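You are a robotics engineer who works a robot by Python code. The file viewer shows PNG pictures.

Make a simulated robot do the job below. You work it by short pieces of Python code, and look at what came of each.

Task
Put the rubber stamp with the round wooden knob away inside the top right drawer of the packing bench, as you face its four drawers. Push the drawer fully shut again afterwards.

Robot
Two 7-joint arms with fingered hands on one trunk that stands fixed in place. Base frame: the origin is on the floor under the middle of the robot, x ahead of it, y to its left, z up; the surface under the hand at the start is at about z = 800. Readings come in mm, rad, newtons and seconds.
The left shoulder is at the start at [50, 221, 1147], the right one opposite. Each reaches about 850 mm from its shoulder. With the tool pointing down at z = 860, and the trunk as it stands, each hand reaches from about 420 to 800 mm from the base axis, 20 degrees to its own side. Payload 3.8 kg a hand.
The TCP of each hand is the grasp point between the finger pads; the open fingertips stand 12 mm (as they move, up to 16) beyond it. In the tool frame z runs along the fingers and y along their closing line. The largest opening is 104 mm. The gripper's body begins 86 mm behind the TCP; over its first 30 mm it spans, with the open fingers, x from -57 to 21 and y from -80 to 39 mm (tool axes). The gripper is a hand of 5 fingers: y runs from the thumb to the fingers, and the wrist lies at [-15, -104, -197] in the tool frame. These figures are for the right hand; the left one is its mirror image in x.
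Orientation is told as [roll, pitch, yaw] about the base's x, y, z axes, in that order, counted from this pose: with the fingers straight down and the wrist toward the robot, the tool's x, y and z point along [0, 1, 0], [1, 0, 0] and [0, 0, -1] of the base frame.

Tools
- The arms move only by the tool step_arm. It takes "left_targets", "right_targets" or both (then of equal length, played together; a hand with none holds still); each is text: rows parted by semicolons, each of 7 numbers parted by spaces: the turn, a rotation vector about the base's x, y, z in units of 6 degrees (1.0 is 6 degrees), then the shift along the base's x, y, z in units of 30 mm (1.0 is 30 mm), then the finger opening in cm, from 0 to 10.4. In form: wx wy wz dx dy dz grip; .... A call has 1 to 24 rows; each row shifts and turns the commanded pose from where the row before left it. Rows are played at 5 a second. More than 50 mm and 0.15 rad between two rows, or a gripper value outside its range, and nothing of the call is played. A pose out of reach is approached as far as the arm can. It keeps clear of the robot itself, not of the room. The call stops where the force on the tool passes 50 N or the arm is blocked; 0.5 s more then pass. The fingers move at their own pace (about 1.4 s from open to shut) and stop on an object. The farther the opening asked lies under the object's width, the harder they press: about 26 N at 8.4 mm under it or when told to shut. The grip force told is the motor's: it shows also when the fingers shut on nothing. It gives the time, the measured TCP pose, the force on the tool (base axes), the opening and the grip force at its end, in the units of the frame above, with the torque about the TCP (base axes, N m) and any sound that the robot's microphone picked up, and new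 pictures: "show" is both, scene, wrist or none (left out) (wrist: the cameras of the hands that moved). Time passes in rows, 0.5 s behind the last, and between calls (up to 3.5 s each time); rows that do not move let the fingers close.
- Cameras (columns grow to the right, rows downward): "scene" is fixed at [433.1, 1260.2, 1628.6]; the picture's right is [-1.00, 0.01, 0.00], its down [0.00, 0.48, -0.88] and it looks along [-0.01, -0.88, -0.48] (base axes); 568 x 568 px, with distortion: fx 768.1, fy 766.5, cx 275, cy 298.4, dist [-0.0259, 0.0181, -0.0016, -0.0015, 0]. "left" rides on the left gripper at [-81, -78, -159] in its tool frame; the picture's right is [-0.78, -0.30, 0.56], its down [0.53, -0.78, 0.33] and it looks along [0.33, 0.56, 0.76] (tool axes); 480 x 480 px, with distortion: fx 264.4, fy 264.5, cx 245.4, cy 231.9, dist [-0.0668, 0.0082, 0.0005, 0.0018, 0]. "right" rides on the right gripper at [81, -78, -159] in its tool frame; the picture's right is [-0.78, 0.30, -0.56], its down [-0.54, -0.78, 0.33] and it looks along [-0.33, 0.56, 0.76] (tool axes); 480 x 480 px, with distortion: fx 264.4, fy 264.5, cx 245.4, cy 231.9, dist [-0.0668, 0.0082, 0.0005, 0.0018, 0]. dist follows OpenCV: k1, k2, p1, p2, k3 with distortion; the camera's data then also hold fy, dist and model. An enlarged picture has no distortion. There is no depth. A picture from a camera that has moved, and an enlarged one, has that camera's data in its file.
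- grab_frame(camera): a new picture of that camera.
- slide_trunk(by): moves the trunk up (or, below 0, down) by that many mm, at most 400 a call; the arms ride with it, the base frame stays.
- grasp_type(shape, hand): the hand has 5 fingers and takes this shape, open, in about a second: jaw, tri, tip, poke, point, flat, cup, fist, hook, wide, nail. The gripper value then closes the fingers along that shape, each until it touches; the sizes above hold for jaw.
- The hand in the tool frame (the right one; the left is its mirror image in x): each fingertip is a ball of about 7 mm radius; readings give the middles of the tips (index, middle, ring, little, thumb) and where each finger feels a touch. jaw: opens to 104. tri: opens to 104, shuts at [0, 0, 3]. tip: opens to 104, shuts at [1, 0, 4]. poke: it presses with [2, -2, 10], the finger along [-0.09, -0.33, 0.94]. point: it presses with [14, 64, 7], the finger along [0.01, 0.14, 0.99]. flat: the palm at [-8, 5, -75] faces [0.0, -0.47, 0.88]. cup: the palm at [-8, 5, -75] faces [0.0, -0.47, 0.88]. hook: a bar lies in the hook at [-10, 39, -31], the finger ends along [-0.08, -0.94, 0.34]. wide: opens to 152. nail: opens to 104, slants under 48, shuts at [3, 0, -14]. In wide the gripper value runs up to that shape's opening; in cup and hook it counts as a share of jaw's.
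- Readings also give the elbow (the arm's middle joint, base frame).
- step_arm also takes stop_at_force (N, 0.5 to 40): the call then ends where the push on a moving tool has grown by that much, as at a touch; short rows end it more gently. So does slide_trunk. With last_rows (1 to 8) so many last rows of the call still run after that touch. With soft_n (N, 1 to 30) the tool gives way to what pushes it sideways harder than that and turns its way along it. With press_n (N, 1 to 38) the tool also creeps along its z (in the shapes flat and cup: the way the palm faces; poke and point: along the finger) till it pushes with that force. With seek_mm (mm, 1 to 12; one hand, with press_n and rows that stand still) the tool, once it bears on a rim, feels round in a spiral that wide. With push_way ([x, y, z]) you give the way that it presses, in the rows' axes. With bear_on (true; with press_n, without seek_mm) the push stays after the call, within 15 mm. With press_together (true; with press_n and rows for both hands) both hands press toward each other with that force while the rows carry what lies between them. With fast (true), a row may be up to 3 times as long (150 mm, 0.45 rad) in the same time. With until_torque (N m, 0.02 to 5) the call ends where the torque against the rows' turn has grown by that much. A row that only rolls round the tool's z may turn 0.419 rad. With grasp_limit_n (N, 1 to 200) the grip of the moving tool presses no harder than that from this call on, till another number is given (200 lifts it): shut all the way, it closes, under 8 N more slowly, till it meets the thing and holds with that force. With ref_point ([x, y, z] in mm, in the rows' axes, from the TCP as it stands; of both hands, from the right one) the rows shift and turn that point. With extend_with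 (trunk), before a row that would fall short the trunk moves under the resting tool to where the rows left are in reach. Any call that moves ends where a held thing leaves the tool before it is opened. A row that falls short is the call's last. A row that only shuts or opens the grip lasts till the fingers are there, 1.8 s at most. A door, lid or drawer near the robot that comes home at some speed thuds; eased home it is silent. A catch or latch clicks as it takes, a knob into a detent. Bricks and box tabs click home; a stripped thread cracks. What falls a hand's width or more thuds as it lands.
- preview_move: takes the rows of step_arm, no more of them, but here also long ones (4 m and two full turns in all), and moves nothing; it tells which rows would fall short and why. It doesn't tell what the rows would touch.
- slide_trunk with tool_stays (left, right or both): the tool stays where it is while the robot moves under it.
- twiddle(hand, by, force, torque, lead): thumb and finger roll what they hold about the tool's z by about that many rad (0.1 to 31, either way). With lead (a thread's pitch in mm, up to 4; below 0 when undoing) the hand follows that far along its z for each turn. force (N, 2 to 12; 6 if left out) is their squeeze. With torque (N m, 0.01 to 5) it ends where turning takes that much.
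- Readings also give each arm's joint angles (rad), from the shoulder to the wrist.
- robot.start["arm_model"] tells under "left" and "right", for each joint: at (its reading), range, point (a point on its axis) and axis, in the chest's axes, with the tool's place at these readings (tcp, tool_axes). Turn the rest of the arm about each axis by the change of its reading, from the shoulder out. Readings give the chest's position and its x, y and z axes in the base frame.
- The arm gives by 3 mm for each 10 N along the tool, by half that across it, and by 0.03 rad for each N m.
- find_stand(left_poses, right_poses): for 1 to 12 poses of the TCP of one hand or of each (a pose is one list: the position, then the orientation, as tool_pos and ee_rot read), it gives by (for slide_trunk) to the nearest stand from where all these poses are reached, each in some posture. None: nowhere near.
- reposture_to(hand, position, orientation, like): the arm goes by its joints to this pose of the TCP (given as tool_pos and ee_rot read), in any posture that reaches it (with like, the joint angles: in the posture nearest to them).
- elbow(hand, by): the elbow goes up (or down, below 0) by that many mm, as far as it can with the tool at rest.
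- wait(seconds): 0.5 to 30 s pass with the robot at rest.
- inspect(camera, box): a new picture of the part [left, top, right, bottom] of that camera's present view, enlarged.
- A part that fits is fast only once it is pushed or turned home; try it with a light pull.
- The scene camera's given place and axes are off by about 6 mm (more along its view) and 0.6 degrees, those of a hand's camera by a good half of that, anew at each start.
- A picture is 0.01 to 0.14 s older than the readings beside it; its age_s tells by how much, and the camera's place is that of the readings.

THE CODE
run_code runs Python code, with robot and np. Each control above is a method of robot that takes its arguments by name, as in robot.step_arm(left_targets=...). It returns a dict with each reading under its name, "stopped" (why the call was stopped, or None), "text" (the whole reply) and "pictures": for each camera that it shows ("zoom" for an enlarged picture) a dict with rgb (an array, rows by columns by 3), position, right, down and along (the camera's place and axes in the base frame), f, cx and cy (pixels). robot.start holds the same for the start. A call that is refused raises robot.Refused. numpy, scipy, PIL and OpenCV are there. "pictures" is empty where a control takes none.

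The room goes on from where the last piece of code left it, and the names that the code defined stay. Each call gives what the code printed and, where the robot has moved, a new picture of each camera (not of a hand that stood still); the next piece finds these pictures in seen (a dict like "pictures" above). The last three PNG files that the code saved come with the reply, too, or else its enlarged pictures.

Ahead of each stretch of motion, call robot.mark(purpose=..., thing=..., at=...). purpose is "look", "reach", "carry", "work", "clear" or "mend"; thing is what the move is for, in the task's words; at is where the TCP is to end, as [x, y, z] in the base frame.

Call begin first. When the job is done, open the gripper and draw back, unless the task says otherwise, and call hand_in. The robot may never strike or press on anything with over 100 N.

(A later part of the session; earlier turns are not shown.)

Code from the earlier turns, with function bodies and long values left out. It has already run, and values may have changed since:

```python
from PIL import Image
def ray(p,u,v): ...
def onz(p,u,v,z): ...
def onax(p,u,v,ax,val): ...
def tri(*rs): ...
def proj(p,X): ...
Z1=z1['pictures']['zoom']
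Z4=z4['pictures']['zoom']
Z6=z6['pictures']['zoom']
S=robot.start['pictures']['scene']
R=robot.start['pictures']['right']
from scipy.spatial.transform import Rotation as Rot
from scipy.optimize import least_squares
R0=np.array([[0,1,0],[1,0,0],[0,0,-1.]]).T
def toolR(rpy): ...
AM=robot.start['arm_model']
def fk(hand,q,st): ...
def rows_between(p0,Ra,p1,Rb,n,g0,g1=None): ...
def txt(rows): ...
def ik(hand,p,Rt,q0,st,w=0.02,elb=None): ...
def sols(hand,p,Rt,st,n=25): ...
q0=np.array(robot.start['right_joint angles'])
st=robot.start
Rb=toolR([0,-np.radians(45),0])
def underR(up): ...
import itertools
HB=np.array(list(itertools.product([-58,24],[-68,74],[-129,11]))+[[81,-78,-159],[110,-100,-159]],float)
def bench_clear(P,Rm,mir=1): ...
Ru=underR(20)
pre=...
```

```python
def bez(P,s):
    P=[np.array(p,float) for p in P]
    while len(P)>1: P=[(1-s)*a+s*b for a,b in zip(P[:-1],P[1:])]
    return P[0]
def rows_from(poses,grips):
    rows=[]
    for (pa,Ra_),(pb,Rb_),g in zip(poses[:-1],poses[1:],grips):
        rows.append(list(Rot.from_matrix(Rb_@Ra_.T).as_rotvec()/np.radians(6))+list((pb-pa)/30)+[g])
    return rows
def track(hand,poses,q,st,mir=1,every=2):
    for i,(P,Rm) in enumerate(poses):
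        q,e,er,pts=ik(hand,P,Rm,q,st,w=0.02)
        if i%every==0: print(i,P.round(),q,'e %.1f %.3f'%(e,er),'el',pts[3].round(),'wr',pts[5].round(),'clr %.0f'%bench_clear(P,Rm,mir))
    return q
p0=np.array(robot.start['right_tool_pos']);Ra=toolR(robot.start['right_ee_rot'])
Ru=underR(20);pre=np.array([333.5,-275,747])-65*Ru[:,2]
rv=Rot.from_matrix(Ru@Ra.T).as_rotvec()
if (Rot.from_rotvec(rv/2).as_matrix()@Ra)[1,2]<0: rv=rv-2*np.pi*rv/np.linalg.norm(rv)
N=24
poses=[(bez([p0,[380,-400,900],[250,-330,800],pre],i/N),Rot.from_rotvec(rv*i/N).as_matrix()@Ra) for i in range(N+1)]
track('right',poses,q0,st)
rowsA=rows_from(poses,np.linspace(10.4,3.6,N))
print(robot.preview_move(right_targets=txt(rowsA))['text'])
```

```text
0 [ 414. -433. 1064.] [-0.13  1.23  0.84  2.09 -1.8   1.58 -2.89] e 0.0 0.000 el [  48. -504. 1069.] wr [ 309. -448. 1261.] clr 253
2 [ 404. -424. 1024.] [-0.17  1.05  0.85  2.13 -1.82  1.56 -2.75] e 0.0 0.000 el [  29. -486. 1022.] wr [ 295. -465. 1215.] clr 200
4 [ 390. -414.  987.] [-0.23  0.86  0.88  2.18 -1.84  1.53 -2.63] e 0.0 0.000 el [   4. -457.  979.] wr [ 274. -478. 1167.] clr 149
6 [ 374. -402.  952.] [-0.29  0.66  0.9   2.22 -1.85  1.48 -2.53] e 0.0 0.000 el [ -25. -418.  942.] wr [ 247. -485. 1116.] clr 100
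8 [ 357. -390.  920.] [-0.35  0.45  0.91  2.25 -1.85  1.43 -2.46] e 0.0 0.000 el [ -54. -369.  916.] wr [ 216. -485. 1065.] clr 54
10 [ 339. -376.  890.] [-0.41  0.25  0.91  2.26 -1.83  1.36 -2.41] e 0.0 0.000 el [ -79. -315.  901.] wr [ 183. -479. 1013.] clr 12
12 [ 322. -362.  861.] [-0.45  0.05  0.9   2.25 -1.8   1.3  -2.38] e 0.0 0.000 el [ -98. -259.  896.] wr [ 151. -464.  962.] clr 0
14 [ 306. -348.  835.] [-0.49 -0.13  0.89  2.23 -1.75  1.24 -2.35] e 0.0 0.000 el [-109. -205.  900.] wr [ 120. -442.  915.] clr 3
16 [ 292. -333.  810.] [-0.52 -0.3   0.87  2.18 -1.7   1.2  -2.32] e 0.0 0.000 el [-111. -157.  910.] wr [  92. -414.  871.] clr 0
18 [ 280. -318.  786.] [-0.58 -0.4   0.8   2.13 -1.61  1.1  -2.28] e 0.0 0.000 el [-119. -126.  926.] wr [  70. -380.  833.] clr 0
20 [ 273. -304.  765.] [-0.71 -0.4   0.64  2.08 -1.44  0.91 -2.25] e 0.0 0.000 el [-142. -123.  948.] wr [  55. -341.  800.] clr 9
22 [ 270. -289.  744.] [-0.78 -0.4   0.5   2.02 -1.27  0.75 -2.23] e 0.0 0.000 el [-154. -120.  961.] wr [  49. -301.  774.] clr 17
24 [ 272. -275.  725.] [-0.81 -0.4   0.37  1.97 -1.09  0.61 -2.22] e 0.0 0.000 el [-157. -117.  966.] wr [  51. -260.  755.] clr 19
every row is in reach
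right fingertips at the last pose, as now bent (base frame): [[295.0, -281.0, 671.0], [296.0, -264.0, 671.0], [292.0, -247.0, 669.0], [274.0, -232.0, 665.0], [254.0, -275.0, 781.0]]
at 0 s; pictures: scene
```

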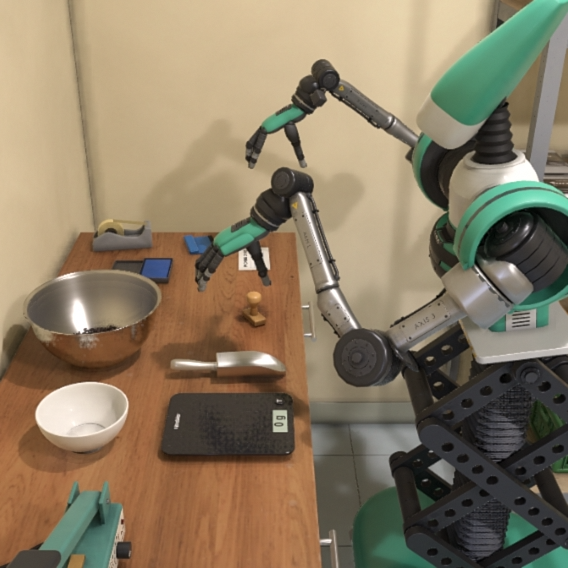

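```python
def mk(N,ctrl,pre):
    return [(bez([p0]+ctrl+[pre],i/N),Rot.from_rotvec(rv*i/N).as_matrix()@Ra) for i in range(N+1)]
ctrl=[[330,-420,930],[220,-350,830]]
ps=mk(16,ctrl,pre)
G=np.array([337,-275,748.])
ps2=ps+[(G,Ru)]+[(G-[30*i,0,0],Ru) for i in range(1,7)]
r=robot.preview_move(right_targets=txt(rows_from(ps2,[3.6]*23)))
print({k:v for k,v in r.items() if k!='pictures'})
poses=mk(24,ctrl,pre)
print([round(bench_clear(P,Rm)) for P,Rm in poses])
print([round(np.linalg.norm(P+Rm@[-15,-104,-197]-[49,-221,1147])) for P,Rm in poses])
```

```text
{'stopped': None, 'text': "right hand would fall short: row 23 (row 23: the arm would meet the robot's body; short by 9.0 mm and 0.0 rad; another posture of the arm reaches the last pose; with extend_with the robot looks for a place from which the rows are in reach)\nright fingertips at the last pose, as now bent (base frame): [[180.0, -281.0, 694.0], [181.0, -264.0, 694.0], [177.0, -247.0, 692.0], [159.0, -232.0, 688.0], [138.0, -275.0, 804.0]]", 'right hand would fall short': "row 23 (row 23: the arm would meet the robot's body; short by 9.0 mm and 0.0 rad; another posture of the arm reaches the last pose; with extend_with the robot looks for a place from which the rows are in reach)", 'right fingertips at the last pose, as now bent (base frame)': [[180.0, -281.0, 694.0], [181.0, -264.0, 694.0], [177.0, -247.0, 692.0], [159.0, -232.0, 688.0], [138.0, -275.0, 804.0]]}
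[253, 230, 207, 184, 161, 139, 117, 95, 74, 54, 34, 16, 13, 23, 30, 12, 3, 10, 15, 20, 23, 25, 25, 23, 19]
[364, 358, 351, 344, 337, 331, 325, 321, 317, 314, 313, 312, 313, 316, 319, 324, 329, 336, 343, 351, 359, 367, 376, 385, 394]
at 0 s; pictures: scene
```

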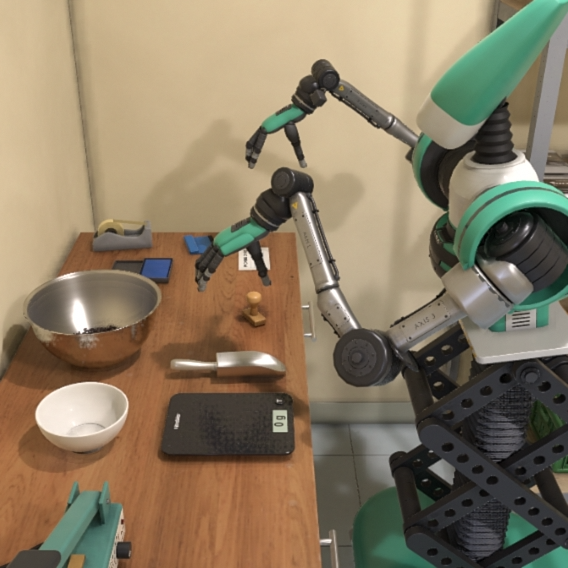

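```python
za=robot.inspect(camera='scene',box=[368,0,568,200]);ZA=za['pictures']['zoom']
zb=robot.inspect(camera='scene',box=[448,360,568,480]);ZB=zb['pictures']['zoom']
zc=robot.inspect(camera='scene',box=[468,130,568,230]);ZC=zc['pictures']['zoom']
```

```text
at 0 s; pictures: 024_zoom.png, 025_zoom.png, 026_zoom.png
```

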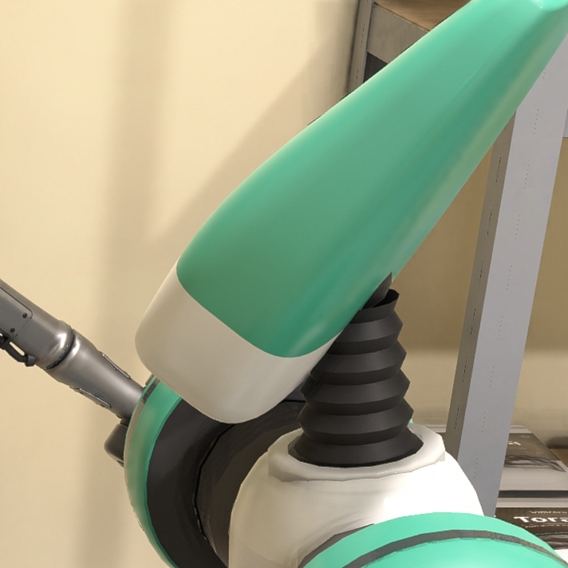

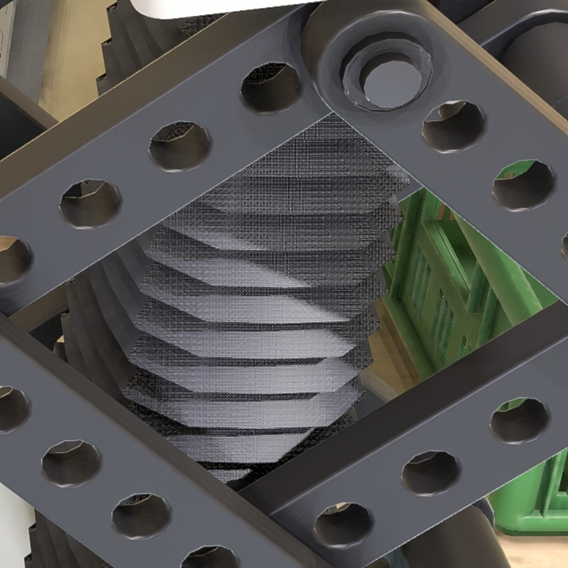

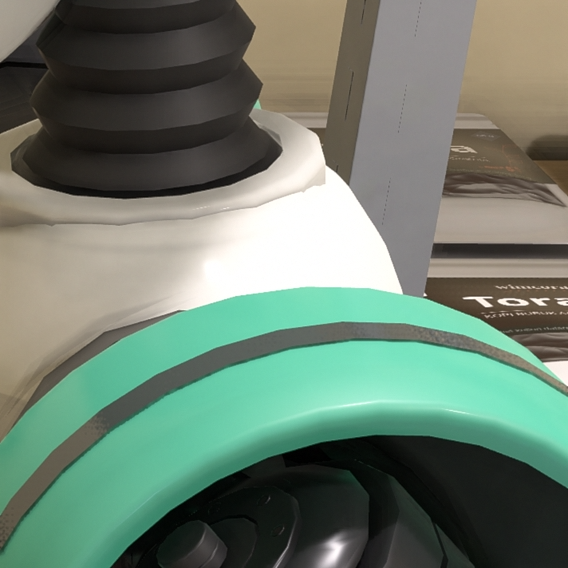

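```python
for y in (-850,-830,-800): print('rear post',y,onax(ZA,360,10,1,y),onax(ZA,350,95,1,y))
for y in (-350,-400,-450,-500,-550):
    print('front post',y,'corner',onax(ZA,516,115,1,y),onax(ZA,458,460,1,y),'right edge',onax(ZA,562,145,1,y),onax(ZA,497,505,1,y))
# side rail: from rear post to front post at constant x and z
for x in (-140,-155,-170): print(x,'rail',onax(ZA,375,5,0,x),onax(ZA,428,33,0,x),'front post left edge',onax(ZA,497,140,0,x),onax(ZA,516,115,0,x),'rear',onax(ZA,360,10,0,x))
```

```text
rear post -850 [-159.05 -850.   1358.17] [-159.94 -850.   1283.22]
rear post -830 [-153.44 -830.   1360.73] [-154.32 -830.   1286.49]
rear post -800 [-145.02 -800.   1364.57] [-145.89 -800.   1291.4 ]
front post -350 corner [-140.95 -350.   1351.11] [-140.04 -350.   1093.87] right edge [-177.94 -350.   1330.18] [-176.53 -350.   1057.17]
front post -400 corner [-158.77 -400.   1342.49] [-157.83 -400.   1077.26] right edge [-196.91 -400.   1320.91] [-195.46 -400.   1039.43]
front post -450 corner [-176.6  -450.   1333.88] [-175.63 -450.   1060.66] right edge [-215.88 -450.   1311.65] [-214.39 -450.   1021.69]
front post -500 corner [-194.42 -500.   1325.26] [-193.43 -500.   1044.05] right edge [-234.86 -500.   1302.38] [-233.32 -500.   1003.94]
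front post -550 corner [-212.25 -550.   1316.64] [-211.22 -550.   1027.45] right edge [-253.83 -550.   1293.12] [-252.25 -550.    986.2 ]
-140 rail [-140.   -737.42 1376.68] [-140.   -577.68 1375.56] front post left edge [-140.   -378.14 1328.6 ] [-140.   -347.35 1351.57] rear [-140.   -782.1  1366.87]
-155 rail [-155.   -789.71 1370.08] [-155.   -625.78 1368.94] front post left edge [-155.   -421.03 1320.75] [-155.   -389.42 1344.32] rear [-155.   -835.56 1360.02]
-170 rail [-170.   -841.99 1363.49] [-170.   -673.88 1362.31] front post left edge [-170.   -463.91 1312.9 ] [-170.   -431.5  1337.07] rear [-170.   -889.01 1353.17]
at 0 s; pictures: none, as the robot has not moved
```

```python
def clr2(P,Rm,mir=1):
    pts=P+(Rm@(HB*[mir,1,1]).T).T
    dx=np.maximum(0,350-pts[:,0]);dz=np.maximum(0,pts[:,2]-800)
    return np.hypot(dx,dz).min()
def ik_el(hand,p,Rt,seed,st,elx):
    rg=np.array(AM[hand]['range'])
    def f(q):
        P,Rm,pts=fk(hand,q,st)
        return list((P-p)/100)+list(Rot.from_matrix(Rm@Rt.T).as_rotvec()*2)+[(pts[3][0]-elx)/1000]
    s=least_squares(f,np.clip(seed,rg[:,0]+1e-3,rg[:,1]-1e-3),bounds=(rg[:,0],rg[:,1]));return s.x,s.cost
seed=np.array([-0.3,1.2,-0.9,2.2,-1.2,-1.0,-1.0])
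for up,T in [(10,(260,-380,860)),(10,(240,-350,830)),(20,(240,-350,850)),(0,(240,-350,820)),(0,(220,-330,790)),(-15,(230,-330,780)),(-15,(200,-300,760)),(-30,(200,-320,760))]:
    Rt=underR(up);q1,c=ik_el('right',np.array(T,float),Rt,seed,st,20)
    tr=[fk('right',q0+(q1-q0)*s,st) for s in np.linspace(0,1,21)]
    cl=[clr2(P,Rm) for P,Rm,_ in tr];i=int(np.argmin(cl))
    a=np.array(T,float)-p0
    dev=max(np.linalg.norm(np.cross(P-p0,a))/np.linalg.norm(a) for P,_,_ in tr)
    print(up,T,q1,'%.4f'%c,'min clr %.0f at'%cl[i],tr[i][0].round(),'dev %.0f'%dev,'ymax %.0f'%max(P[1] for P,_,_ in tr))
```

```text
10 (260, -380, 860) [ 0.41  1.96 -1.81  2.47 -1.36 -1.08 -0.6 ] 0.0000 min clr 0 at [ 392. -164.  883.] dev 262 ymax -158
10 (240, -350, 830) [ 0.59  1.79 -2.07  2.43 -1.37 -1.17 -0.72] 0.0000 min clr 0 at [ 403. -142.  884.] dev 262 ymax -142
20 (240, -350, 850) [ 0.74  1.74 -2.24  2.36 -1.51 -1.33 -0.68] 0.0000 min clr 0 at [ 405. -150.  879.] dev 268 ymax -145
0 (240, -350, 820) [ 0.47  1.88 -1.9   2.51 -1.19 -1.   -0.79] 0.0000 min clr 0 at [ 383. -136.  888.] dev 258 ymax -136
0 (220, -330, 790) [ 0.74  1.74 -2.24  2.44 -1.22 -1.09 -0.86] 0.0000 min clr 0 at [ 389. -126.  877.] dev 263 ymax -126
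-15 (230, -330, 780) [ 0.58  1.83 -1.93  2.51 -0.86 -0.83 -1.03] 0.0065 min clr 0 at [ 369. -126.  885.] dev 259 ymax -123
-15 (200, -300, 760) [ 0.94  1.71 -2.41  2.51 -0.89 -0.99 -1.11] 0.0010 min clr 0 at [ 369. -100.  892.] dev 268 ymax -100
-30 (200, -320, 760) [ 0.58  1.84 -1.88  2.51 -0.52 -0.67 -1.26] 0.0388 min clr 0 at [ 357. -121.  891.] dev 262 ymax -117
at 0 s; pictures: none, as the robot has not moved
```

```python
def shelf_d(e): return np.hypot(max(0,e[0]+155),max(0,e[1]+395))
def swivel_set(hand,P,Rm,q,st):
    # follow the self-motion both ways until a joint limit
    rg=np.array(AM[hand]['range']);out=[]
    q,e,er,pts=ik(hand,P,Rm,q,st,w=0.005);qc=q.copy()
    def res(q):
        p,r,_=fk(hand,q,st);return np.r_[(p-P)/300,Rot.from_matrix(r@Rm.T).as_rotvec()]
    for sg in (1,-1):
        q=qc.copy();prev=None;seq=[]
        for k in range(45):
            r0=res(q);J=np.array([(res(q+1e-5*np.eye(7)[j])-r0)/1e-5 for j in range(7)]).T
            n=np.linalg.svd(J)[2][-1]
            if prev is None: n=n*sg*np.sign(n[1])
            elif n@prev<0: n=-n
            prev=n;q=q+0.1*n-np.linalg.pinv(J)@r0
            if (q<rg[:,0]).any() or (q>rg[:,1]).any(): break
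            seq.append((q.copy(),fk(hand,q,st)[2][3]))
        out=seq[::-1]+[(qc,pts[3])] if sg==1 else out+seq
    return qc,out
ctrl=[[320,-420,950],[190,-340,840]]
pre=np.array([333.5,-280,747])-75*Ru[:,2]
poses=mk(24,ctrl,pre);G=np.array([337,-280,748.])
allp=poses+[(G,Ru)]+[(G-[40*i,0,0],Ru) for i in range(1,5)]
q=q0
for i,(P,Rm) in enumerate(allp):
    if i%2 and i<24:
        q=ik('right',P,Rm,q,st)[0];continue
    q,o=swivel_set('right',P,Rm,q,st)
    print(i,P.round(),'clr %.0f'%clr2(P,Rm),'greedy el',fk('right',q,st)[2][3].round(),'range',o[0][1].round(),o[-1][1].round(),'min shelf %.0f'%min(shelf_d(e) for _,e in o))
```

```text
0 [ 414. -433. 1064.] clr 253 greedy el [  48. -504. 1069.] range [  12. -512. 1136.] [ 102. -474. 1007.] min shelf 167
2 [ 390. -428. 1036.] clr 211 greedy el [  27. -484. 1018.] range [ -30. -503. 1124.] [ 109. -429.  949.] min shelf 125
4 [ 365. -421. 1007.] clr 169 greedy el [   1. -452.  973.] range [ -70. -486. 1104.] [  85. -397.  915.] min shelf 85
6 [ 340. -412.  979.] clr 126 greedy el [ -28. -409.  935.] range [-110. -461. 1092.] [  69. -350.  884.] min shelf 45
8 [ 317. -401.  951.] clr 85 greedy el [ -56. -356.  909.] range [-146. -429. 1080.] [  52. -298.  864.] min shelf 9
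10 [ 295. -388.  923.] clr 53 greedy el [ -79. -296.  894.] range [-174. -392. 1065.] [  35. -243.  855.] min shelf 3
12 [ 276. -374.  894.] clr 53 greedy el [ -94. -235.  891.] range [-195. -350. 1049.] [  38. -185.  856.] min shelf 45
14 [ 260. -359.  866.] clr 48 greedy el [ -99. -178.  898.] range [-209. -316. 1044.] [  44. -135.  867.] min shelf 79
16 [ 249. -343.  838.] clr 44 greedy el [-100. -131.  911.] range [-215. -288. 1039.] [-100. -131.  911.] min shelf 107
18 [ 243. -327.  809.] clr 56 greedy el [-145. -127.  948.] range [-217. -284. 1042.] [-145. -127.  948.] min shelf 111
20 [ 242. -311.  780.] clr 63 greedy el [-161. -124.  967.] range [-212. -298. 1038.] [-161. -124.  967.] min shelf 97
22 [ 249. -295.  751.] clr 61 greedy el [-164. -120.  973.] range [-206. -271. 1011.] [-164. -120.  973.] min shelf 124
24 [ 263. -280.  721.] clr 51 greedy el [-158. -117.  968.] range [-192. -241.  982.] [-158. -117.  968.] min shelf 154
25 [ 337. -280.  748.] clr 0 greedy el [-150. -159.  941.] range [-165. -251.  949.] [-133. -121.  940.] min shelf 144
26 [ 297. -280.  748.] clr 17 greedy el [-163. -135.  964.] range [-187. -246.  976.] [-157. -123.  963.] min shelf 149
27 [ 257. -280.  748.] clr 57 greedy el [-172. -116.  986.] range [-205. -239. 1002.] [-172. -116.  986.] min shelf 156
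28 [ 217. -280.  748.] clr 97 greedy el [-187. -117. 1009.] range [-218. -233. 1027.] [-187. -117. 1009.] min shelf 162
29 [ 177. -280.  748.] clr 137 greedy el [-198. -117. 1029.] range [-217. -161. 1039.] [-198. -117. 1029.] min shelf 234
at 0 s; pictures: none, as the robot has not moved
```

```python
pre=np.array([333.5,-280,747])-70*Ru[:,2]
for ctrl in ([[430,-330,990],[240,-270,900]],[[470,-350,1000],[250,-250,920]],[[430,-300,960],[220,-250,880]]):
    poses=mk(24,ctrl,pre);print(ctrl,[round(clr2(P,Rm)) for P,Rm in poses])
    q=q0
    for i,(P,Rm) in enumerate(poses):
        if i%3:
            q=ik('right',P,Rm,q,st)[0];continue
        q,o=swivel_set('right',P,Rm,q,st)
        print(' ',i,P.round(),q,'el',fk('right',q,st)[2][3].round(),'min shelf %.0f'%min(shelf_d(e) for _,e in o))
```

```text
[[430, -330, 990], [240, -270, 900]] [253, 237, 221, 204, 187, 169, 152, 134, 116, 98, 81, 63, 46, 30, 21, 27, 37, 19, 18, 27, 35, 41, 45, 47, 47]
  0 [ 414. -433. 1064.] [-0.13  1.23  0.84  2.09 -1.8   1.58 -2.89] el [  48. -504. 1069.] min shelf 167
  3 [ 411. -396. 1035.] [-0.15  1.08  0.82  2.16 -1.79  1.54 -2.56] el [  35. -489. 1028.] min shelf 144
  6 [ 394. -364. 1004.] [-0.22  0.82  0.85  2.28 -1.82  1.51 -2.3 ] el [   4. -450.  970.] min shelf 100
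  9 [ 367. -337.  970.] [-0.34  0.49  0.89  2.41 -1.85  1.43 -2.13] el [ -47. -379.  919.] min shelf 46
  12 [ 336. -314.  932.] [-0.48  0.11  0.87  2.5  -1.86  1.31 -2.08] el [-103. -276.  903.] min shelf 0
  15 [ 306. -297.  889.] [-0.62 -0.25  0.8   2.49 -1.79  1.18 -2.13] el [-134. -170.  924.] min shelf 62
  18 [ 281. -285.  841.] [-0.79 -0.4   0.65  2.37 -1.61  0.97 -2.17] el [-158. -123.  964.] min shelf 101
  21 [ 267. -279.  785.] [-0.88 -0.4   0.48  2.18 -1.34  0.76 -2.21] el [-171. -119.  982.] min shelf 113
  24 [ 268. -280.  723.] [-0.81 -0.4   0.39  1.96 -1.09  0.63 -2.21] el [-157. -117.  966.] min shelf 156
[[470, -350, 1000], [250, -250, 920]] [253, 239, 223, 208, 192, 175, 159, 142, 125, 108, 91, 74, 58, 41, 24, 14, 23, 29, 10, 19, 29, 36, 42, 46, 47]
  0 [ 414. -433. 1064.] [-0.13  1.23  0.84  2.09 -1.8   1.58 -2.89] el [  48. -504. 1069.] min shelf 167
  3 [ 423. -401. 1039.] [-0.13  1.13  0.79  2.11 -1.77  1.51 -2.57] el [  41. -494. 1041.] min shelf 156
  6 [ 412. -370. 1011.] [-0.19  0.9   0.81  2.22 -1.8   1.47 -2.29] el [  16. -464.  986.] min shelf 119
  9 [ 388. -340.  980.] [-0.3   0.59  0.85  2.36 -1.85  1.4  -2.08] el [ -32. -402.  931.] min shelf 68
  12 [ 355. -314.  943.] [-0.46  0.22  0.84  2.49 -1.88  1.27 -1.99] el [ -93. -305.  904.] min shelf 10
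  15 [ 321. -293.  901.] [-0.62 -0.17  0.76  2.51 -1.83  1.13 -2.03] el [-136. -191.  922.] min shelf 37
  18 [ 291. -280.  850.] [-0.79 -0.4   0.63  2.41 -1.66  0.96 -2.12] el [-157. -123.  963.] min shelf 93
  21 [ 271. -275.  792.] [-0.89 -0.4   0.45  2.21 -1.36  0.73 -2.19] el [-172. -119.  984.] min shelf 115
  24 [ 268. -280.  723.] [-0.81 -0.4   0.39  1.96 -1.09  0.63 -2.21] el [-157. -117.  966.] min shelf 156
[[430, -300, 960], [220, -250, 880]] [253, 234, 214, 195, 175, 156, 136, 117, 98, 80, 62, 45, 28, 17, 25, 36, 24, 17, 26, 35, 42, 47, 49, 49, 47]
  0 [ 414. -433. 1064.] [-0.13  1.23  0.84  2.09 -1.8   1.58 -2.89] el [  48. -504. 1069.] min shelf 167
  3 [ 410. -387. 1026.] [-0.16  1.06  0.8   2.19 -1.81  1.52 -2.55] el [  32. -487. 1023.] min shelf 143
  6 [ 391. -349.  989.] [-0.25  0.78  0.82  2.33 -1.86  1.47 -2.29] el [  -5. -443.  963.] min shelf 99
  9 [ 362. -318.  952.] [-0.39  0.43  0.84  2.46 -1.91  1.38 -2.14] el [ -64. -364.  917.] min shelf 42
  12 [ 329. -295.  913.] [-0.35 -0.13  0.86  2.51 -1.98  1.47 -2.23] el [ -72. -207.  880.] min shelf 206
  15 [ 297. -280.  872.] [-0.58 -0.4   0.8   2.49 -1.85  1.25 -2.24] el [-118. -126.  926.] min shelf 70
  18 [ 273. -273.  828.] [-0.85 -0.4   0.59  2.35 -1.57  0.92 -2.25] el [-168. -122.  976.] min shelf 115
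  21 [ 261. -273.  779.] [-0.9  -0.4   0.45  2.16 -1.31  0.75 -2.27] el [-173. -119.  986.] min shelf 122
  24 [ 268. -280.  723.] [-0.81 -0.4   0.39  1.96 -1.09  0.63 -2.21] el [-157. -117.  966.] min shelf 156
at 0 s; pictures: none, as the robot has not moved
```

```python
ctrl=[[345,-410,955],[195,-330,845]]
poses=mk(24,ctrl,pre);print([round(clr2(P,Rm)) for P,Rm in poses])
rowsA=rows_from(poses,np.linspace(10.2,3.6,24))
pv=robot.preview_move(right_targets=txt(rowsA))['text'];print(pv)
q=q0;els=[]
for P,Rm in poses:
    q,_,_,pts=ik('right',P,Rm,q,st);els.append(pts[3])
print([e.round() for e in els[5:14]])
if pv.startswith('every'):
    robot.mark(purpose='reach',thing='handle of the top right drawer',at=[337,-280,748])
    r=robot.step_arm(right_targets=txt(rowsA[:7]))
    print(r['text']);dev=np.linalg.norm(np.array(r['right_elbow'])-els[7]);print('elbow dev',dev)
    if dev<35 and r['stopped'] is None:
        r=robot.step_arm(right_targets=txt(rowsA[7:]));print(r['text'])
```

```text
[253, 233, 213, 192, 171, 150, 129, 109, 88, 69, 51, 42, 42, 52, 46, 36, 35, 42, 49, 53, 56, 57, 56, 53, 47]
every row is in reach
right fingertips at the last pose, as now bent (base frame): [[290.0, -286.0, 669.0], [291.0, -269.0, 669.0], [288.0, -252.0, 667.0], [269.0, -237.0, 663.0], [249.0, -280.0, 779.0]]
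[array([  -8., -438.,  958.]), array([ -23., -416.,  940.]), array([ -37., -392.,  925.]), array([ -52., -364.,  912.]), array([ -66., -335.,  902.]), array([ -78., -304.,  896.]), array([ -88., -272.,  893.]), array([ -96., -240.,  893.]), array([-101., -210.,  895.])]
clock: 1.9
left_tool_pos: [495.7, -20.0, 973.8]
left_ee_rot: [0.0, 0.001, 0.0]
left_force: [0.3, -0.9, 0.0]
left_torque: [-0.01, 0.0, -0.01]
left_width: 103.3
left_grip_force: 0.0
left_shape: jaw
left_fingertips: [[-6.1, 58.5, 3.3], [11.2, 59.2, 4.0], [27.9, 60.3, -0.4], [43.6, 57.0, -19.1], [-0.1, -59.1, 1.9]]
left_joint angles: [0.92, 0.031, -0.731, 1.895, 0.12, -1.97, 0.773]
left_elbow: [270.7, 206.4, 956.6]
right_tool_pos: [340.3, -399.6, 967.7]
right_ee_rot: [0.722, 0.181, -0.485]
right_force: [0.5, -0.2, 0.5]
right_torque: [-0.02, -0.04, 0.01]
right_width: 86.7
right_grip_force: 0.0
right_shape: jaw
right_fingertips: [[5.7, 48.0, 5.1], [-11.1, 49.6, 4.0], [-27.7, 50.0, -0.9], [-43.2, 49.4, -15.2], [-0.4, -46.6, 3.8]]
right_joint angles: [-0.293, 0.522, 1.037, 2.295, -1.798, 1.593, -2.48]
right_elbow: [-37.2, -388.3, 925.6]
right joints allow a turn about the tool's z of: [5.76, -0.349]
trunk travel left (down, up): [-225.0, 231.0]
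chest position: [9.6, 0.2, 1152.6]
chest axes: [[0.9901, 0.0001, -0.1407], [-0.0001, 1.0, -0.0001], [0.1407, 0.0001, 0.9901]]
elbow dev 3.3934764516791653
clock: 5.9
left_tool_pos: [495.9, -20.1, 973.4]
left_ee_rot: [0.0, 0.001, 0.0]
left_force: [1.0, -0.7, -0.4]
left_torque: [0.02, 0.02, 0.04]
left_width: 103.3
left_grip_force: 0.0
left_shape: jaw
left_fingertips: [[-6.1, 58.5, 3.3], [11.2, 59.2, 4.0], [27.9, 60.3, -0.4], [43.6, 57.0, -19.1], [-0.1, -59.1, 1.9]]
left_joint angles: [0.916, 0.031, -0.733, 1.894, 0.12, -1.969, 0.773]
left_elbow: [270.8, 209.4, 955.0]
right_tool_pos: [268.7, -279.3, 723.7]
right_ee_rot: [-3.14, 1.221, 0.003]
right_force: [0.6, -0.1, 0.1]
right_torque: [0.0, -0.01, 0.02]
right_width: 36.5
right_grip_force: 0.0
right_shape: jaw
right_fingertips: [[5.2, 25.4, 3.3], [-11.3, 24.8, 3.8], [-26.5, 26.1, 0.5], [-43.2, 27.5, -10.9], [0.6, -25.2, 2.7]]
right_joint angles: [-0.873, -0.227, 0.265, 1.958, -0.801, 0.496, -2.396]
right_elbow: [-177.3, -164.7, 970.6]
right joints allow a turn about the tool's z of: [2.618, 0.0]
trunk travel left (down, up): [-225.0, 231.0]
chest position: [10.0, -0.7, 1152.1]
chest axes: [[0.9901, 0.0, -0.1402], [0.0, 1.0, 0.0], [0.1402, 0.0, 0.9901]]
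at 6 s; pictures: scene, right
```

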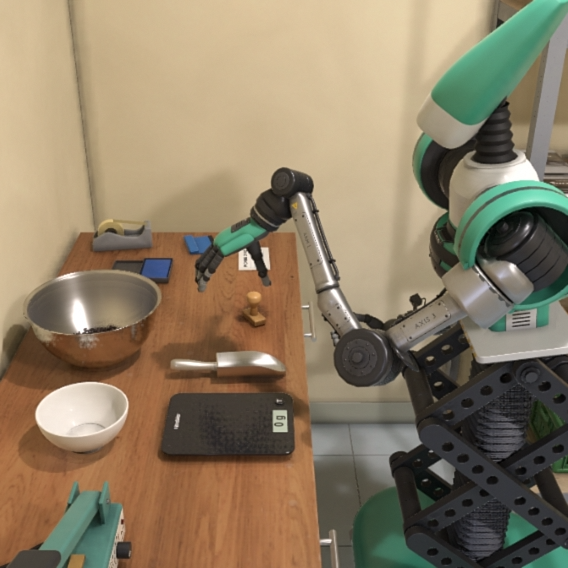

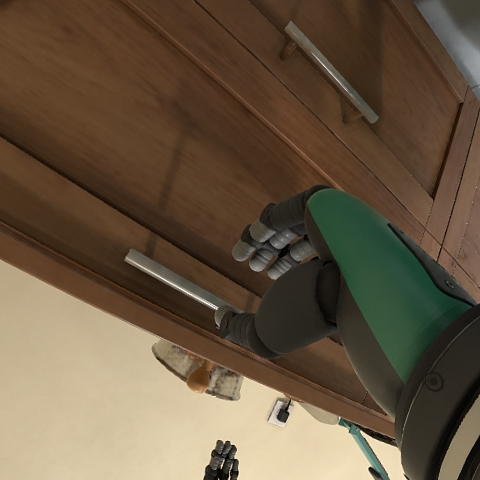

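```python
R2=seen['right']
zd=robot.inspect(camera='right',box=[110,225,250,365]);ZD=zd['pictures']['zoom']
im=Image.fromarray(R2['rgb']).resize((960,960),Image.LANCZOS);im.save('r2.png')
Image.fromarray(ZD['rgb']).save('zd.png')
print(R2['position'])
for X in ([333.5,-348,747],[333.5,-263,747],[333.5,-178,747],[360,-328,747],[360,-348,800]): print(X,proj(ZD,X),proj(R2,X))
```

```text
[  93.  -361.5  742.1]
[333.5, -348, 747] [ 93.45 113.48] [134.61 258.74]
[333.5, -263, 747] [367.1  262.04] [216.01 303.67]
[333.5, -178, 747] [584.45 380.03] [281.27 338.63]
[360, -328, 747] [153.63 143.93] [152.25 267.94]
[360, -348, 800] [-26.58 283.7 ] [100.89 308.53]
at 6 s; pictures: r2.png, zd.png
```

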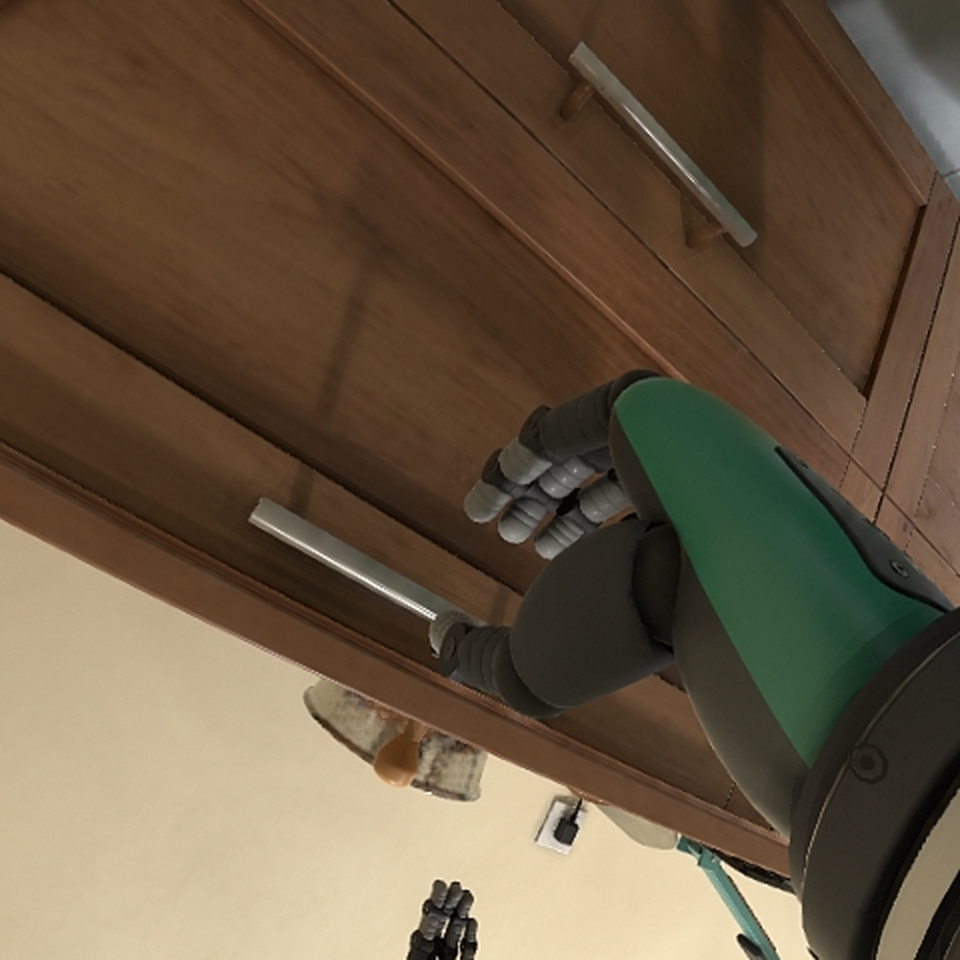

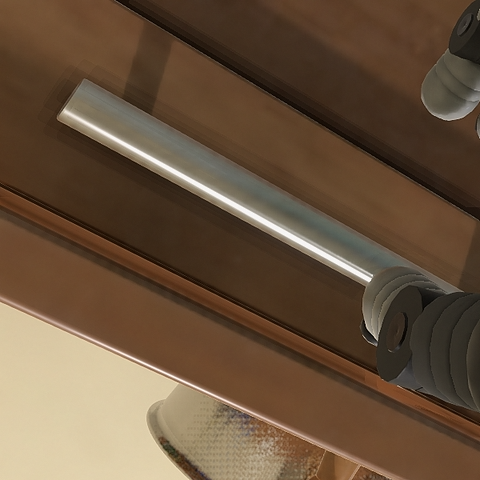

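```python
print('end',tri(ray(ZD,72,100),ray(Z6,348,357)),tri(ray(ZD,72,100),ray(Z6,348,357),ray(Z1,402,152)))
for uv in [(72,100),(220,182),(370,262)]: print(onax(ZD,*uv,0,333))
h=lambda u,v,x=360: onax(R2,u/2-.25,v/2-.25,0,x)
for n,uv in dict(topedge=(0,520),topedge2=(500,765),gap=(0,440),gap2=(440,672),railbot=(0,275),railbot2=(520,592),panelbot=(245,0),panelbot2=(670,372),split=(390,0),split2=(880,490),split3=(840,470),vgap=(945,220),vgap2=(880,500),vgap3=(730,800),lowpanel=(865,395),lowbot=(935,175)).items(): print(n,h(*uv).round())
print('low handle',h(582,52,333),h(747,238,333))
print('knob',tri(ray(Z1,136,133),ray(Z4,410,192),ray(R2,197.5,383)))
```

```text
end (array([ 332.06, -350.97,  746.62]), [3.2, 3.2]) (array([ 333.27, -350.9 ,  746.32]), [3.2, 3.3, 1.3])
[ 333.   -354.09  746.61]
[ 333.   -311.38  746.96]
[ 333.   -262.43  746.61]
topedge [ 360. -437.  801.]
topedge2 [ 360. -171.  805.]
gap [ 360. -454.  774.]
gap2 [ 360. -231.  775.]
railbot [ 360. -493.  717.]
railbot2 [ 360. -210.  717.]
panelbot [ 360. -500.  537.]
panelbot2 [ 360. -181.  539.]
split [ 360. -451.  474.]
split2 [360.  73. 479.]
split3 [360.  13. 496.]
vgap [360.  60. 147.]
vgap2 [360.  78. 487.]
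vgap3 [360.  19. 769.]
lowpanel [360.  15. 417.]
lowbot [360.  24. 113.]
low handle [ 333.   -349.39  428.21] [ 333.   -187.99  433.48]
knob (array([ 467.47, -171.53,  857.59]), [3.5, 2.3, 4.0])
at 6 s; pictures: none, as the robot has not moved
```

```python
G=np.array([335,-280,747.3]);d=(G-pre)/30
rows=[[0,0,0,*(d*f),3.6] for f in (0.35,0.3,0.2,0.15)]+[[0,0,0,0,0,0,3.6],[0,0,0,0,0,0,0]]
robot.mark(purpose='reach',thing='handle of the top right drawer',at=G.tolist())
r=robot.step_arm(right_targets=txt(rows))
def show(r,h):
    print('\n'.join(l for l in r['text'].split('\n') if not l.startswith('left' if h=='right' else 'right') and not l.startswith('chest') and not l.startswith('trunk')));print('stopped',r['stopped'])
show(r,'right')
```

```text
clock: 9.0
right_tool_pos: [336.6, -281.6, 747.1]
right_ee_rot: [3.111, 1.222, -0.021]
right_force: [4.9, -2.0, 0.7]
right_mean force: [1.31, -0.12, -0.13]
right_torque: [-0.4, -0.03, 0.08]
right_width: 5.5
right_grip_force: 25.7
right_shape: jaw
right_fingertips: [[2.7, 8.7, 3.0], [-11.2, 11.3, 3.1], [-28.7, 12.6, 0.0], [-42.2, 8.9, -12.2], [0.2, -5.5, 1.9]]
right_touch: [[2.1, 7.4, -0.9], [-10.8, 6.8, 0.2], [-28.2, 7.9, -0.9], [-46.2, 7.1, -6.4], [0.2, -2.7, -2.0]]
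right_joint angles: [-0.78, 0.0, 0.136, 2.037, -0.611, 0.199, -2.471]
right_elbow: [-164.3, -222.6, 947.5]
right joints allow a turn about the tool's z of: [4.014, -0.175]
stopped None
at 9 s; pictures: scene, right
```

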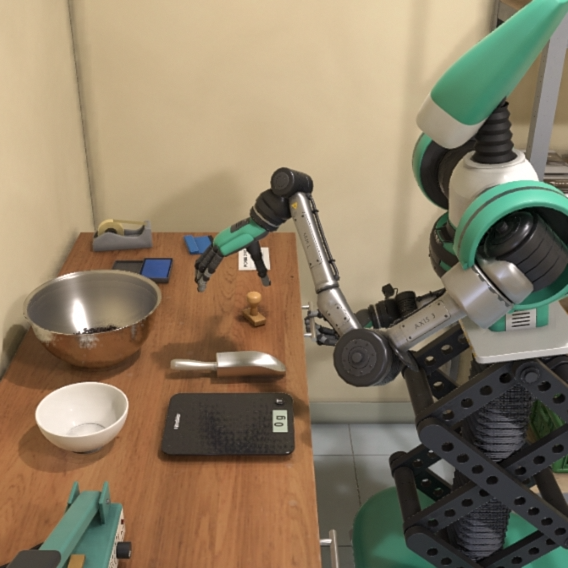

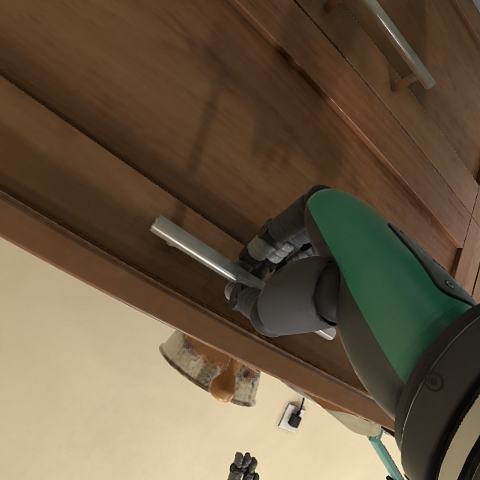

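```python
steps=[10,20,27,27,27,24,20,10]
rows=[[0,0,0,-s/30,0,0,0] for s in steps]
pv=robot.preview_move(right_targets=txt(rows))['text'];print(pv)
if pv.startswith('every'):
    robot.mark(purpose='work',thing='top right drawer',at=[170,-280,747])
    r=robot.step_arm(right_targets=txt(rows),stop_at_force=28);show(r,'right')
```

```text
every row is in reach
right fingertips at the last pose, as now bent (base frame): [[176.0, -282.0, 740.0], [176.0, -269.0, 738.0], [174.0, -252.0, 736.0], [162.0, -237.0, 735.0], [170.0, -280.0, 753.0]]
clock: 16.1
right_tool_pos: [175.5, -280.4, 750.3]
right_ee_rot: [3.102, 1.218, -0.029]
right_force: [6.0, -1.9, 3.9]
right_torque: [-0.32, 0.01, 0.14]
right_width: 4.1
right_grip_force: 25.5
right_shape: jaw
right_fingertips: [[5.8, 10.0, 4.0], [-11.1, 9.9, 2.7], [-27.4, 12.7, -0.1], [-43.3, 9.0, -12.3], [1.1, -4.4, 1.2]]
right_touch: [[6.0, 8.8, -2.5], [-11.3, 7.3, -1.1], [-28.3, 8.8, -2.0], [-44.3, 8.0, -8.0], [-0.3, -2.4, -2.4]]
right_joint angles: [-1.157, -0.213, 0.257, 2.012, -0.524, 0.677, -2.625]
right_elbow: [-218.3, -166.5, 1040.8]
right joints allow a turn about the tool's z of: [2.443, 0.0]
stopped None
at 16 s; pictures: scene, right
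```

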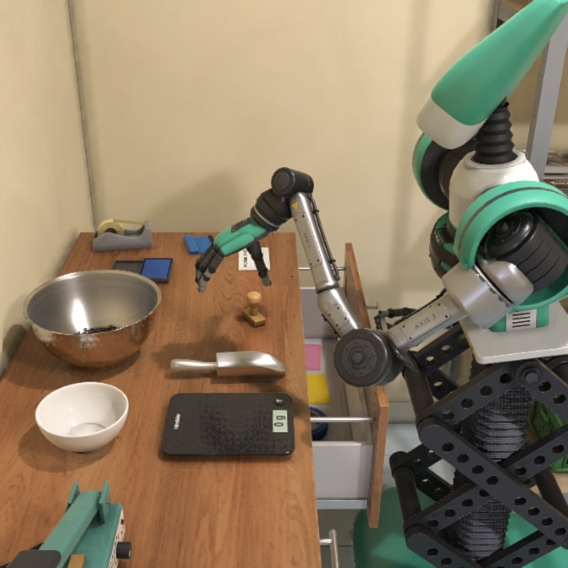

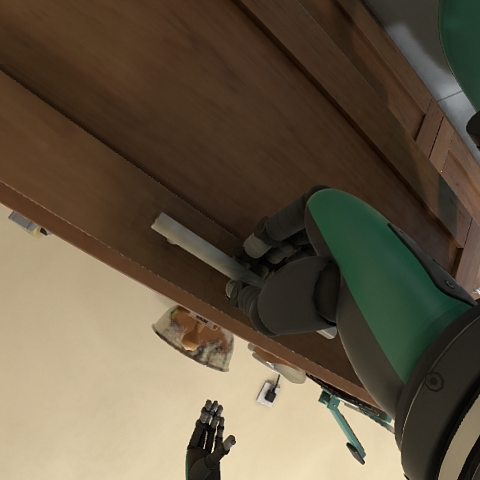

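```python
ze=robot.inspect(camera='scene',box=[280,230,420,370]);ZE=ze['pictures']['zoom']
zf=robot.inspect(camera='scene',box=[280,320,420,460]);ZF=zf['pictures']['zoom']
zg=robot.inspect(camera='scene',box=[280,400,420,540]);ZG=zg['pictures']['zoom']
```

```text
at 16 s; pictures: 037_zoom.png, 038_zoom.png, 039_zoom.png
```

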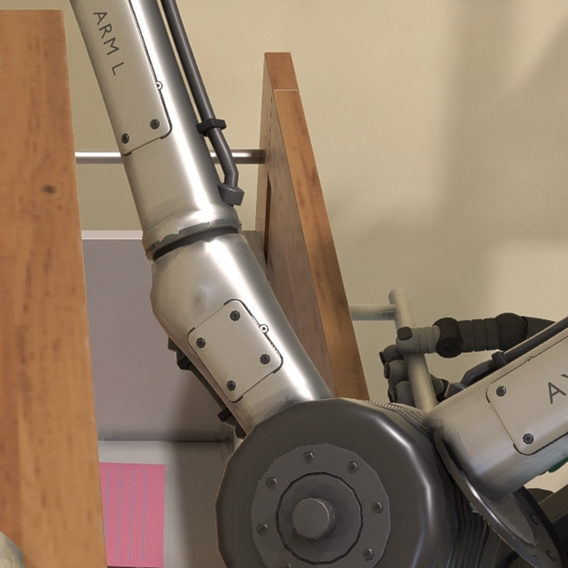

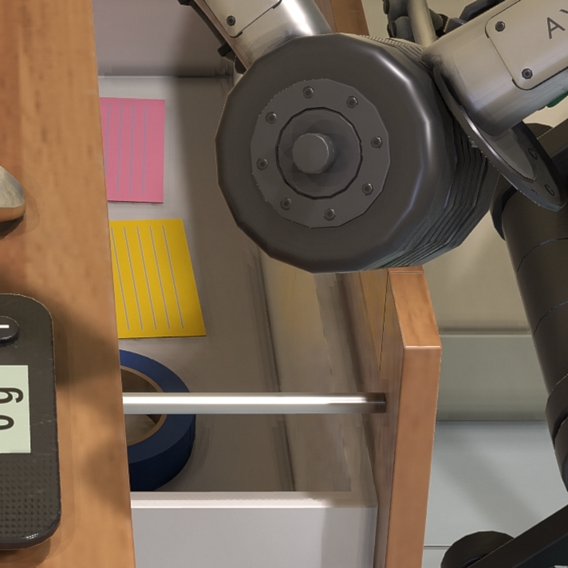

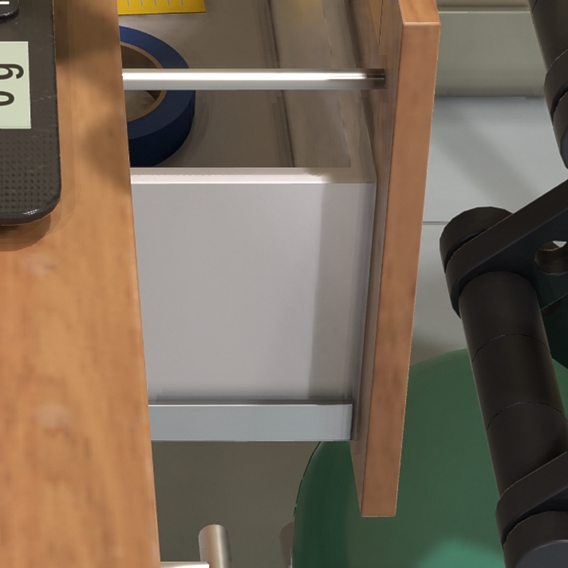

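```python
L2=robot.grab_frame(camera='left')['pictures']['left']
Image.fromarray(L2['rgb']).resize((960,960),Image.LANCZOS).save('l2.png')
```

```text
at 16 s; pictures: l2.png
```

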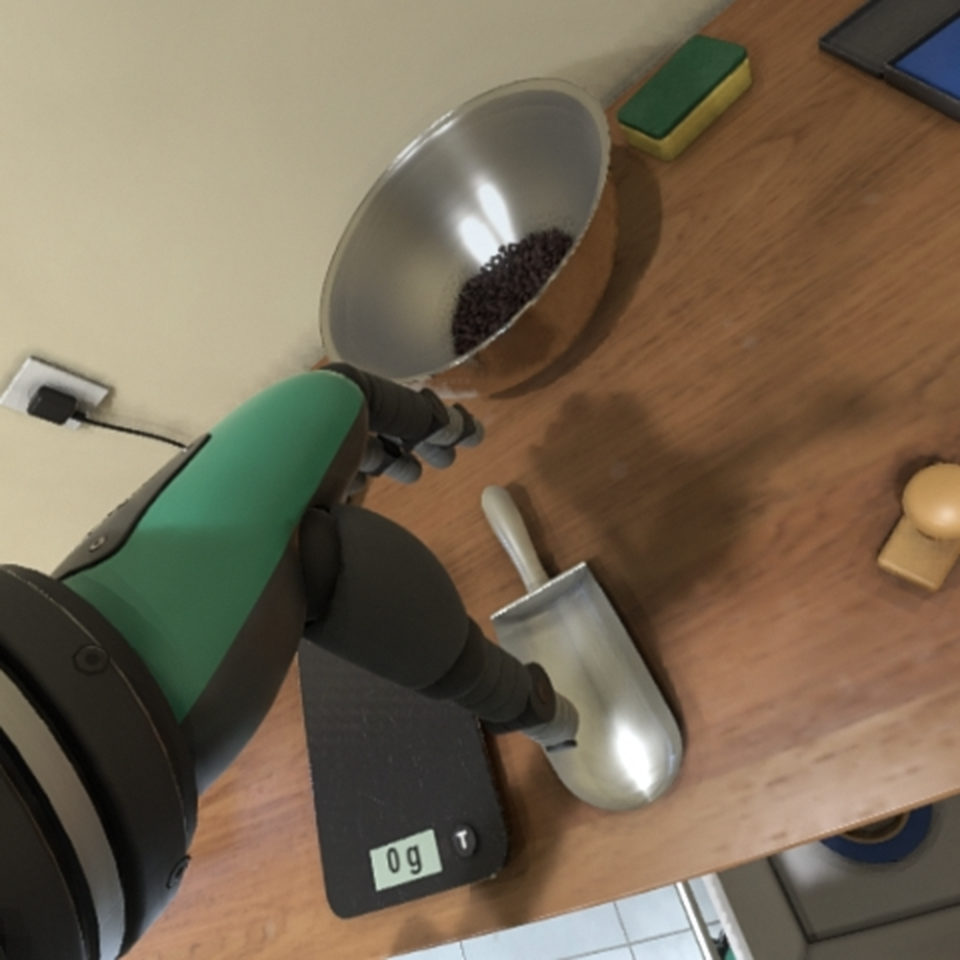

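```python
zh=robot.inspect(camera='left',box=[330,350,480,480]);ZH=zh['pictures']['zoom']
zi=robot.inspect(camera='left',box=[400,380,480,460]);ZI=zi['pictures']['zoom']
print('front top near corner',onz(ZF,440,347,774),onz(ZF,404,347,774),'far',onz(ZE,290,53,774),onz(ZE,265,53,774))
yn=onz(ZF,440,347,774)[1]
print('front bottom',onax(ZG,396,516,1,yn))
for y in (40,55,70): print(y,'rail',onax(ZF,385,402,1,y),'side top',onax(ZG,374,183,1,y),'side bottom',onax(ZG,352,440,1,y))
for y in (-560,-580,-600): print(y,'rail',onax(ZE,262,156,1,y),'side top',onax(ZE,100,238,1,y),'floor',onax(ZE,150,441,1,y))
```

```text
front top near corner [210.94 103.46 774.  ] [227.53 103.31 774.  ] far [ 208.98 -631.1   774.  ] [ 225.67 -631.25  774.  ]
front bottom [210.92 103.46 464.74]
40 rail [223.46  40.   694.05] side top [224.38  40.   628.43] side bottom [225.57  40.   455.75]
55 rail [226.03  55.   705.54] side top [226.95  55.   640.73] side bottom [228.12  55.   470.17]
70 rail [228.61  70.   717.03] side top [229.52  70.   653.02] side bottom [230.68  70.   484.59]
-560 rail [ 232.23 -560.    732.52] side top [ 337.04 -560.    672.5 ] floor [ 299.8  -560.    514.89]
-580 rail [ 230.02 -580.    722.68] side top [ 335.98 -580.    662.  ] floor [ 298.33 -580.    502.65]
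-600 rail [ 227.81 -600.    712.83] side top [ 334.93 -600.    651.49] floor [ 296.87 -600.    490.41]
at 16 s; pictures: 041_zoom.png, 042_zoom.png
```

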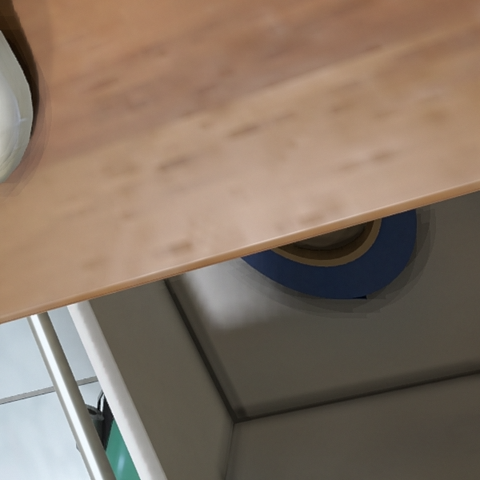

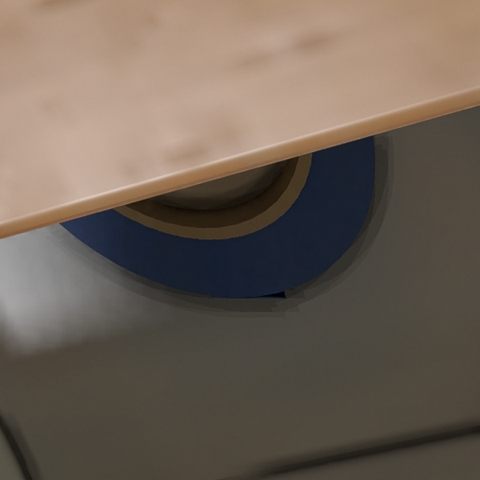

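```python
stR=r
for z in (485,495,505):
    print(z,'corner',onz(ZH,236,420,z),'left wall foot',onz(ZH,166,282,z),'front wall foot',onz(ZH,479,371,z),'| scene front wall foot',onz(ZF,289,480,z),onz(ZF,262,270,z),'far wall foot',onz(ZF,150,76,z))
print('side top inner L',[onz(ZH,u,v,652) for u,v in [(88,303),(163,470)]],'rail',onz(ZH,38,316,715))
zf_=497
print('pink',[onz(ZF,u,v,zf_).round() for u,v in [(165,99),(163,202),(103,98)]])
print('yellow',[onz(ZF,u,v,zf_).round() for u,v in [(182,219),(206,335),(120,337)]])
print('tape top',[onz(ZF,u,v,zf_+24).round() for u,v in [(122,350),(194,400)]],'bottom',onz(ZF,135,491,zf_).round())
print('tape L',[onz(ZI,u,v,zf_+24).round() for u,v in [(62,224),(150,280),(250,297),(340,250),(374,160)]])
print('bench edge L',onz(ZH,0,322,800),onz(ZH,479,190,800))
a=np.radians
for dup in (0,10,20):
    rows=[[0,-dup/6/4,0,-10/30,0,0,0]]*4
    print(dup,robot.preview_move(right_targets=txt(rows))['text'].split('\n')[0])
```

```text
485 corner [243.65  55.13 485.  ] left wall foot [313.12  55.97 485.  ] front wall foot [242.81 -78.48 485.  ] | scene front wall foot [ 241.35 -159.99  485.  ] [ 238.22 -370.84  485.  ] far wall foot [ 296.27 -608.99  485.  ]
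495 corner [246.36  52.69 495.  ] left wall foot [314.76  53.52 495.  ] front wall foot [245.54 -78.85 495.  ] | scene front wall foot [ 243.03 -147.57  495.  ] [ 239.93 -356.57  495.  ] far wall foot [ 297.47 -592.64  495.  ]
505 corner [249.08  50.25 505.  ] left wall foot [316.4   51.07 505.  ] front wall foot [248.27 -79.23 505.  ] | scene front wall foot [ 244.71 -135.15  505.  ] [ 241.63 -342.31  505.  ] far wall foot [ 298.67 -576.3   505.  ]
side top inner L [array([340.93,  56.2 , 652.  ]), array([278.  ,  55.66, 652.  ])] rail [351.61  59.69 715.  ]
pink [array([ 289., -559.,  497.]), array([ 298., -431.,  497.]), array([ 332., -561.,  497.])]
yellow [array([ 287., -411.,  497.]), array([ 281., -285.,  497.]), array([ 334., -283.,  497.])]
tape top [array([ 335., -238.,  521.]), array([ 296., -189.,  521.])] bottom [ 332. -136.  497.]
tape L [array([320.,  -1., 521.]), array([301., -17., 521.]), array([291., -42., 521.]), array([297., -72., 521.]), array([315., -95., 521.])]
bench edge L [366.69  41.43 800.  ] [ 365.55 -118.26  800.  ]
0 right hand would fall short: row 2, 3, 4 (row 2: the arm would meet the robot's body; short by 9.0 mm and 0.0 rad; another posture of the arm reaches the last pose; with extend_with the robot looks for a place from which the rows are in reach)
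10 every row is in reach
20 every row is in reach
at 16 s; pictures: scene
```

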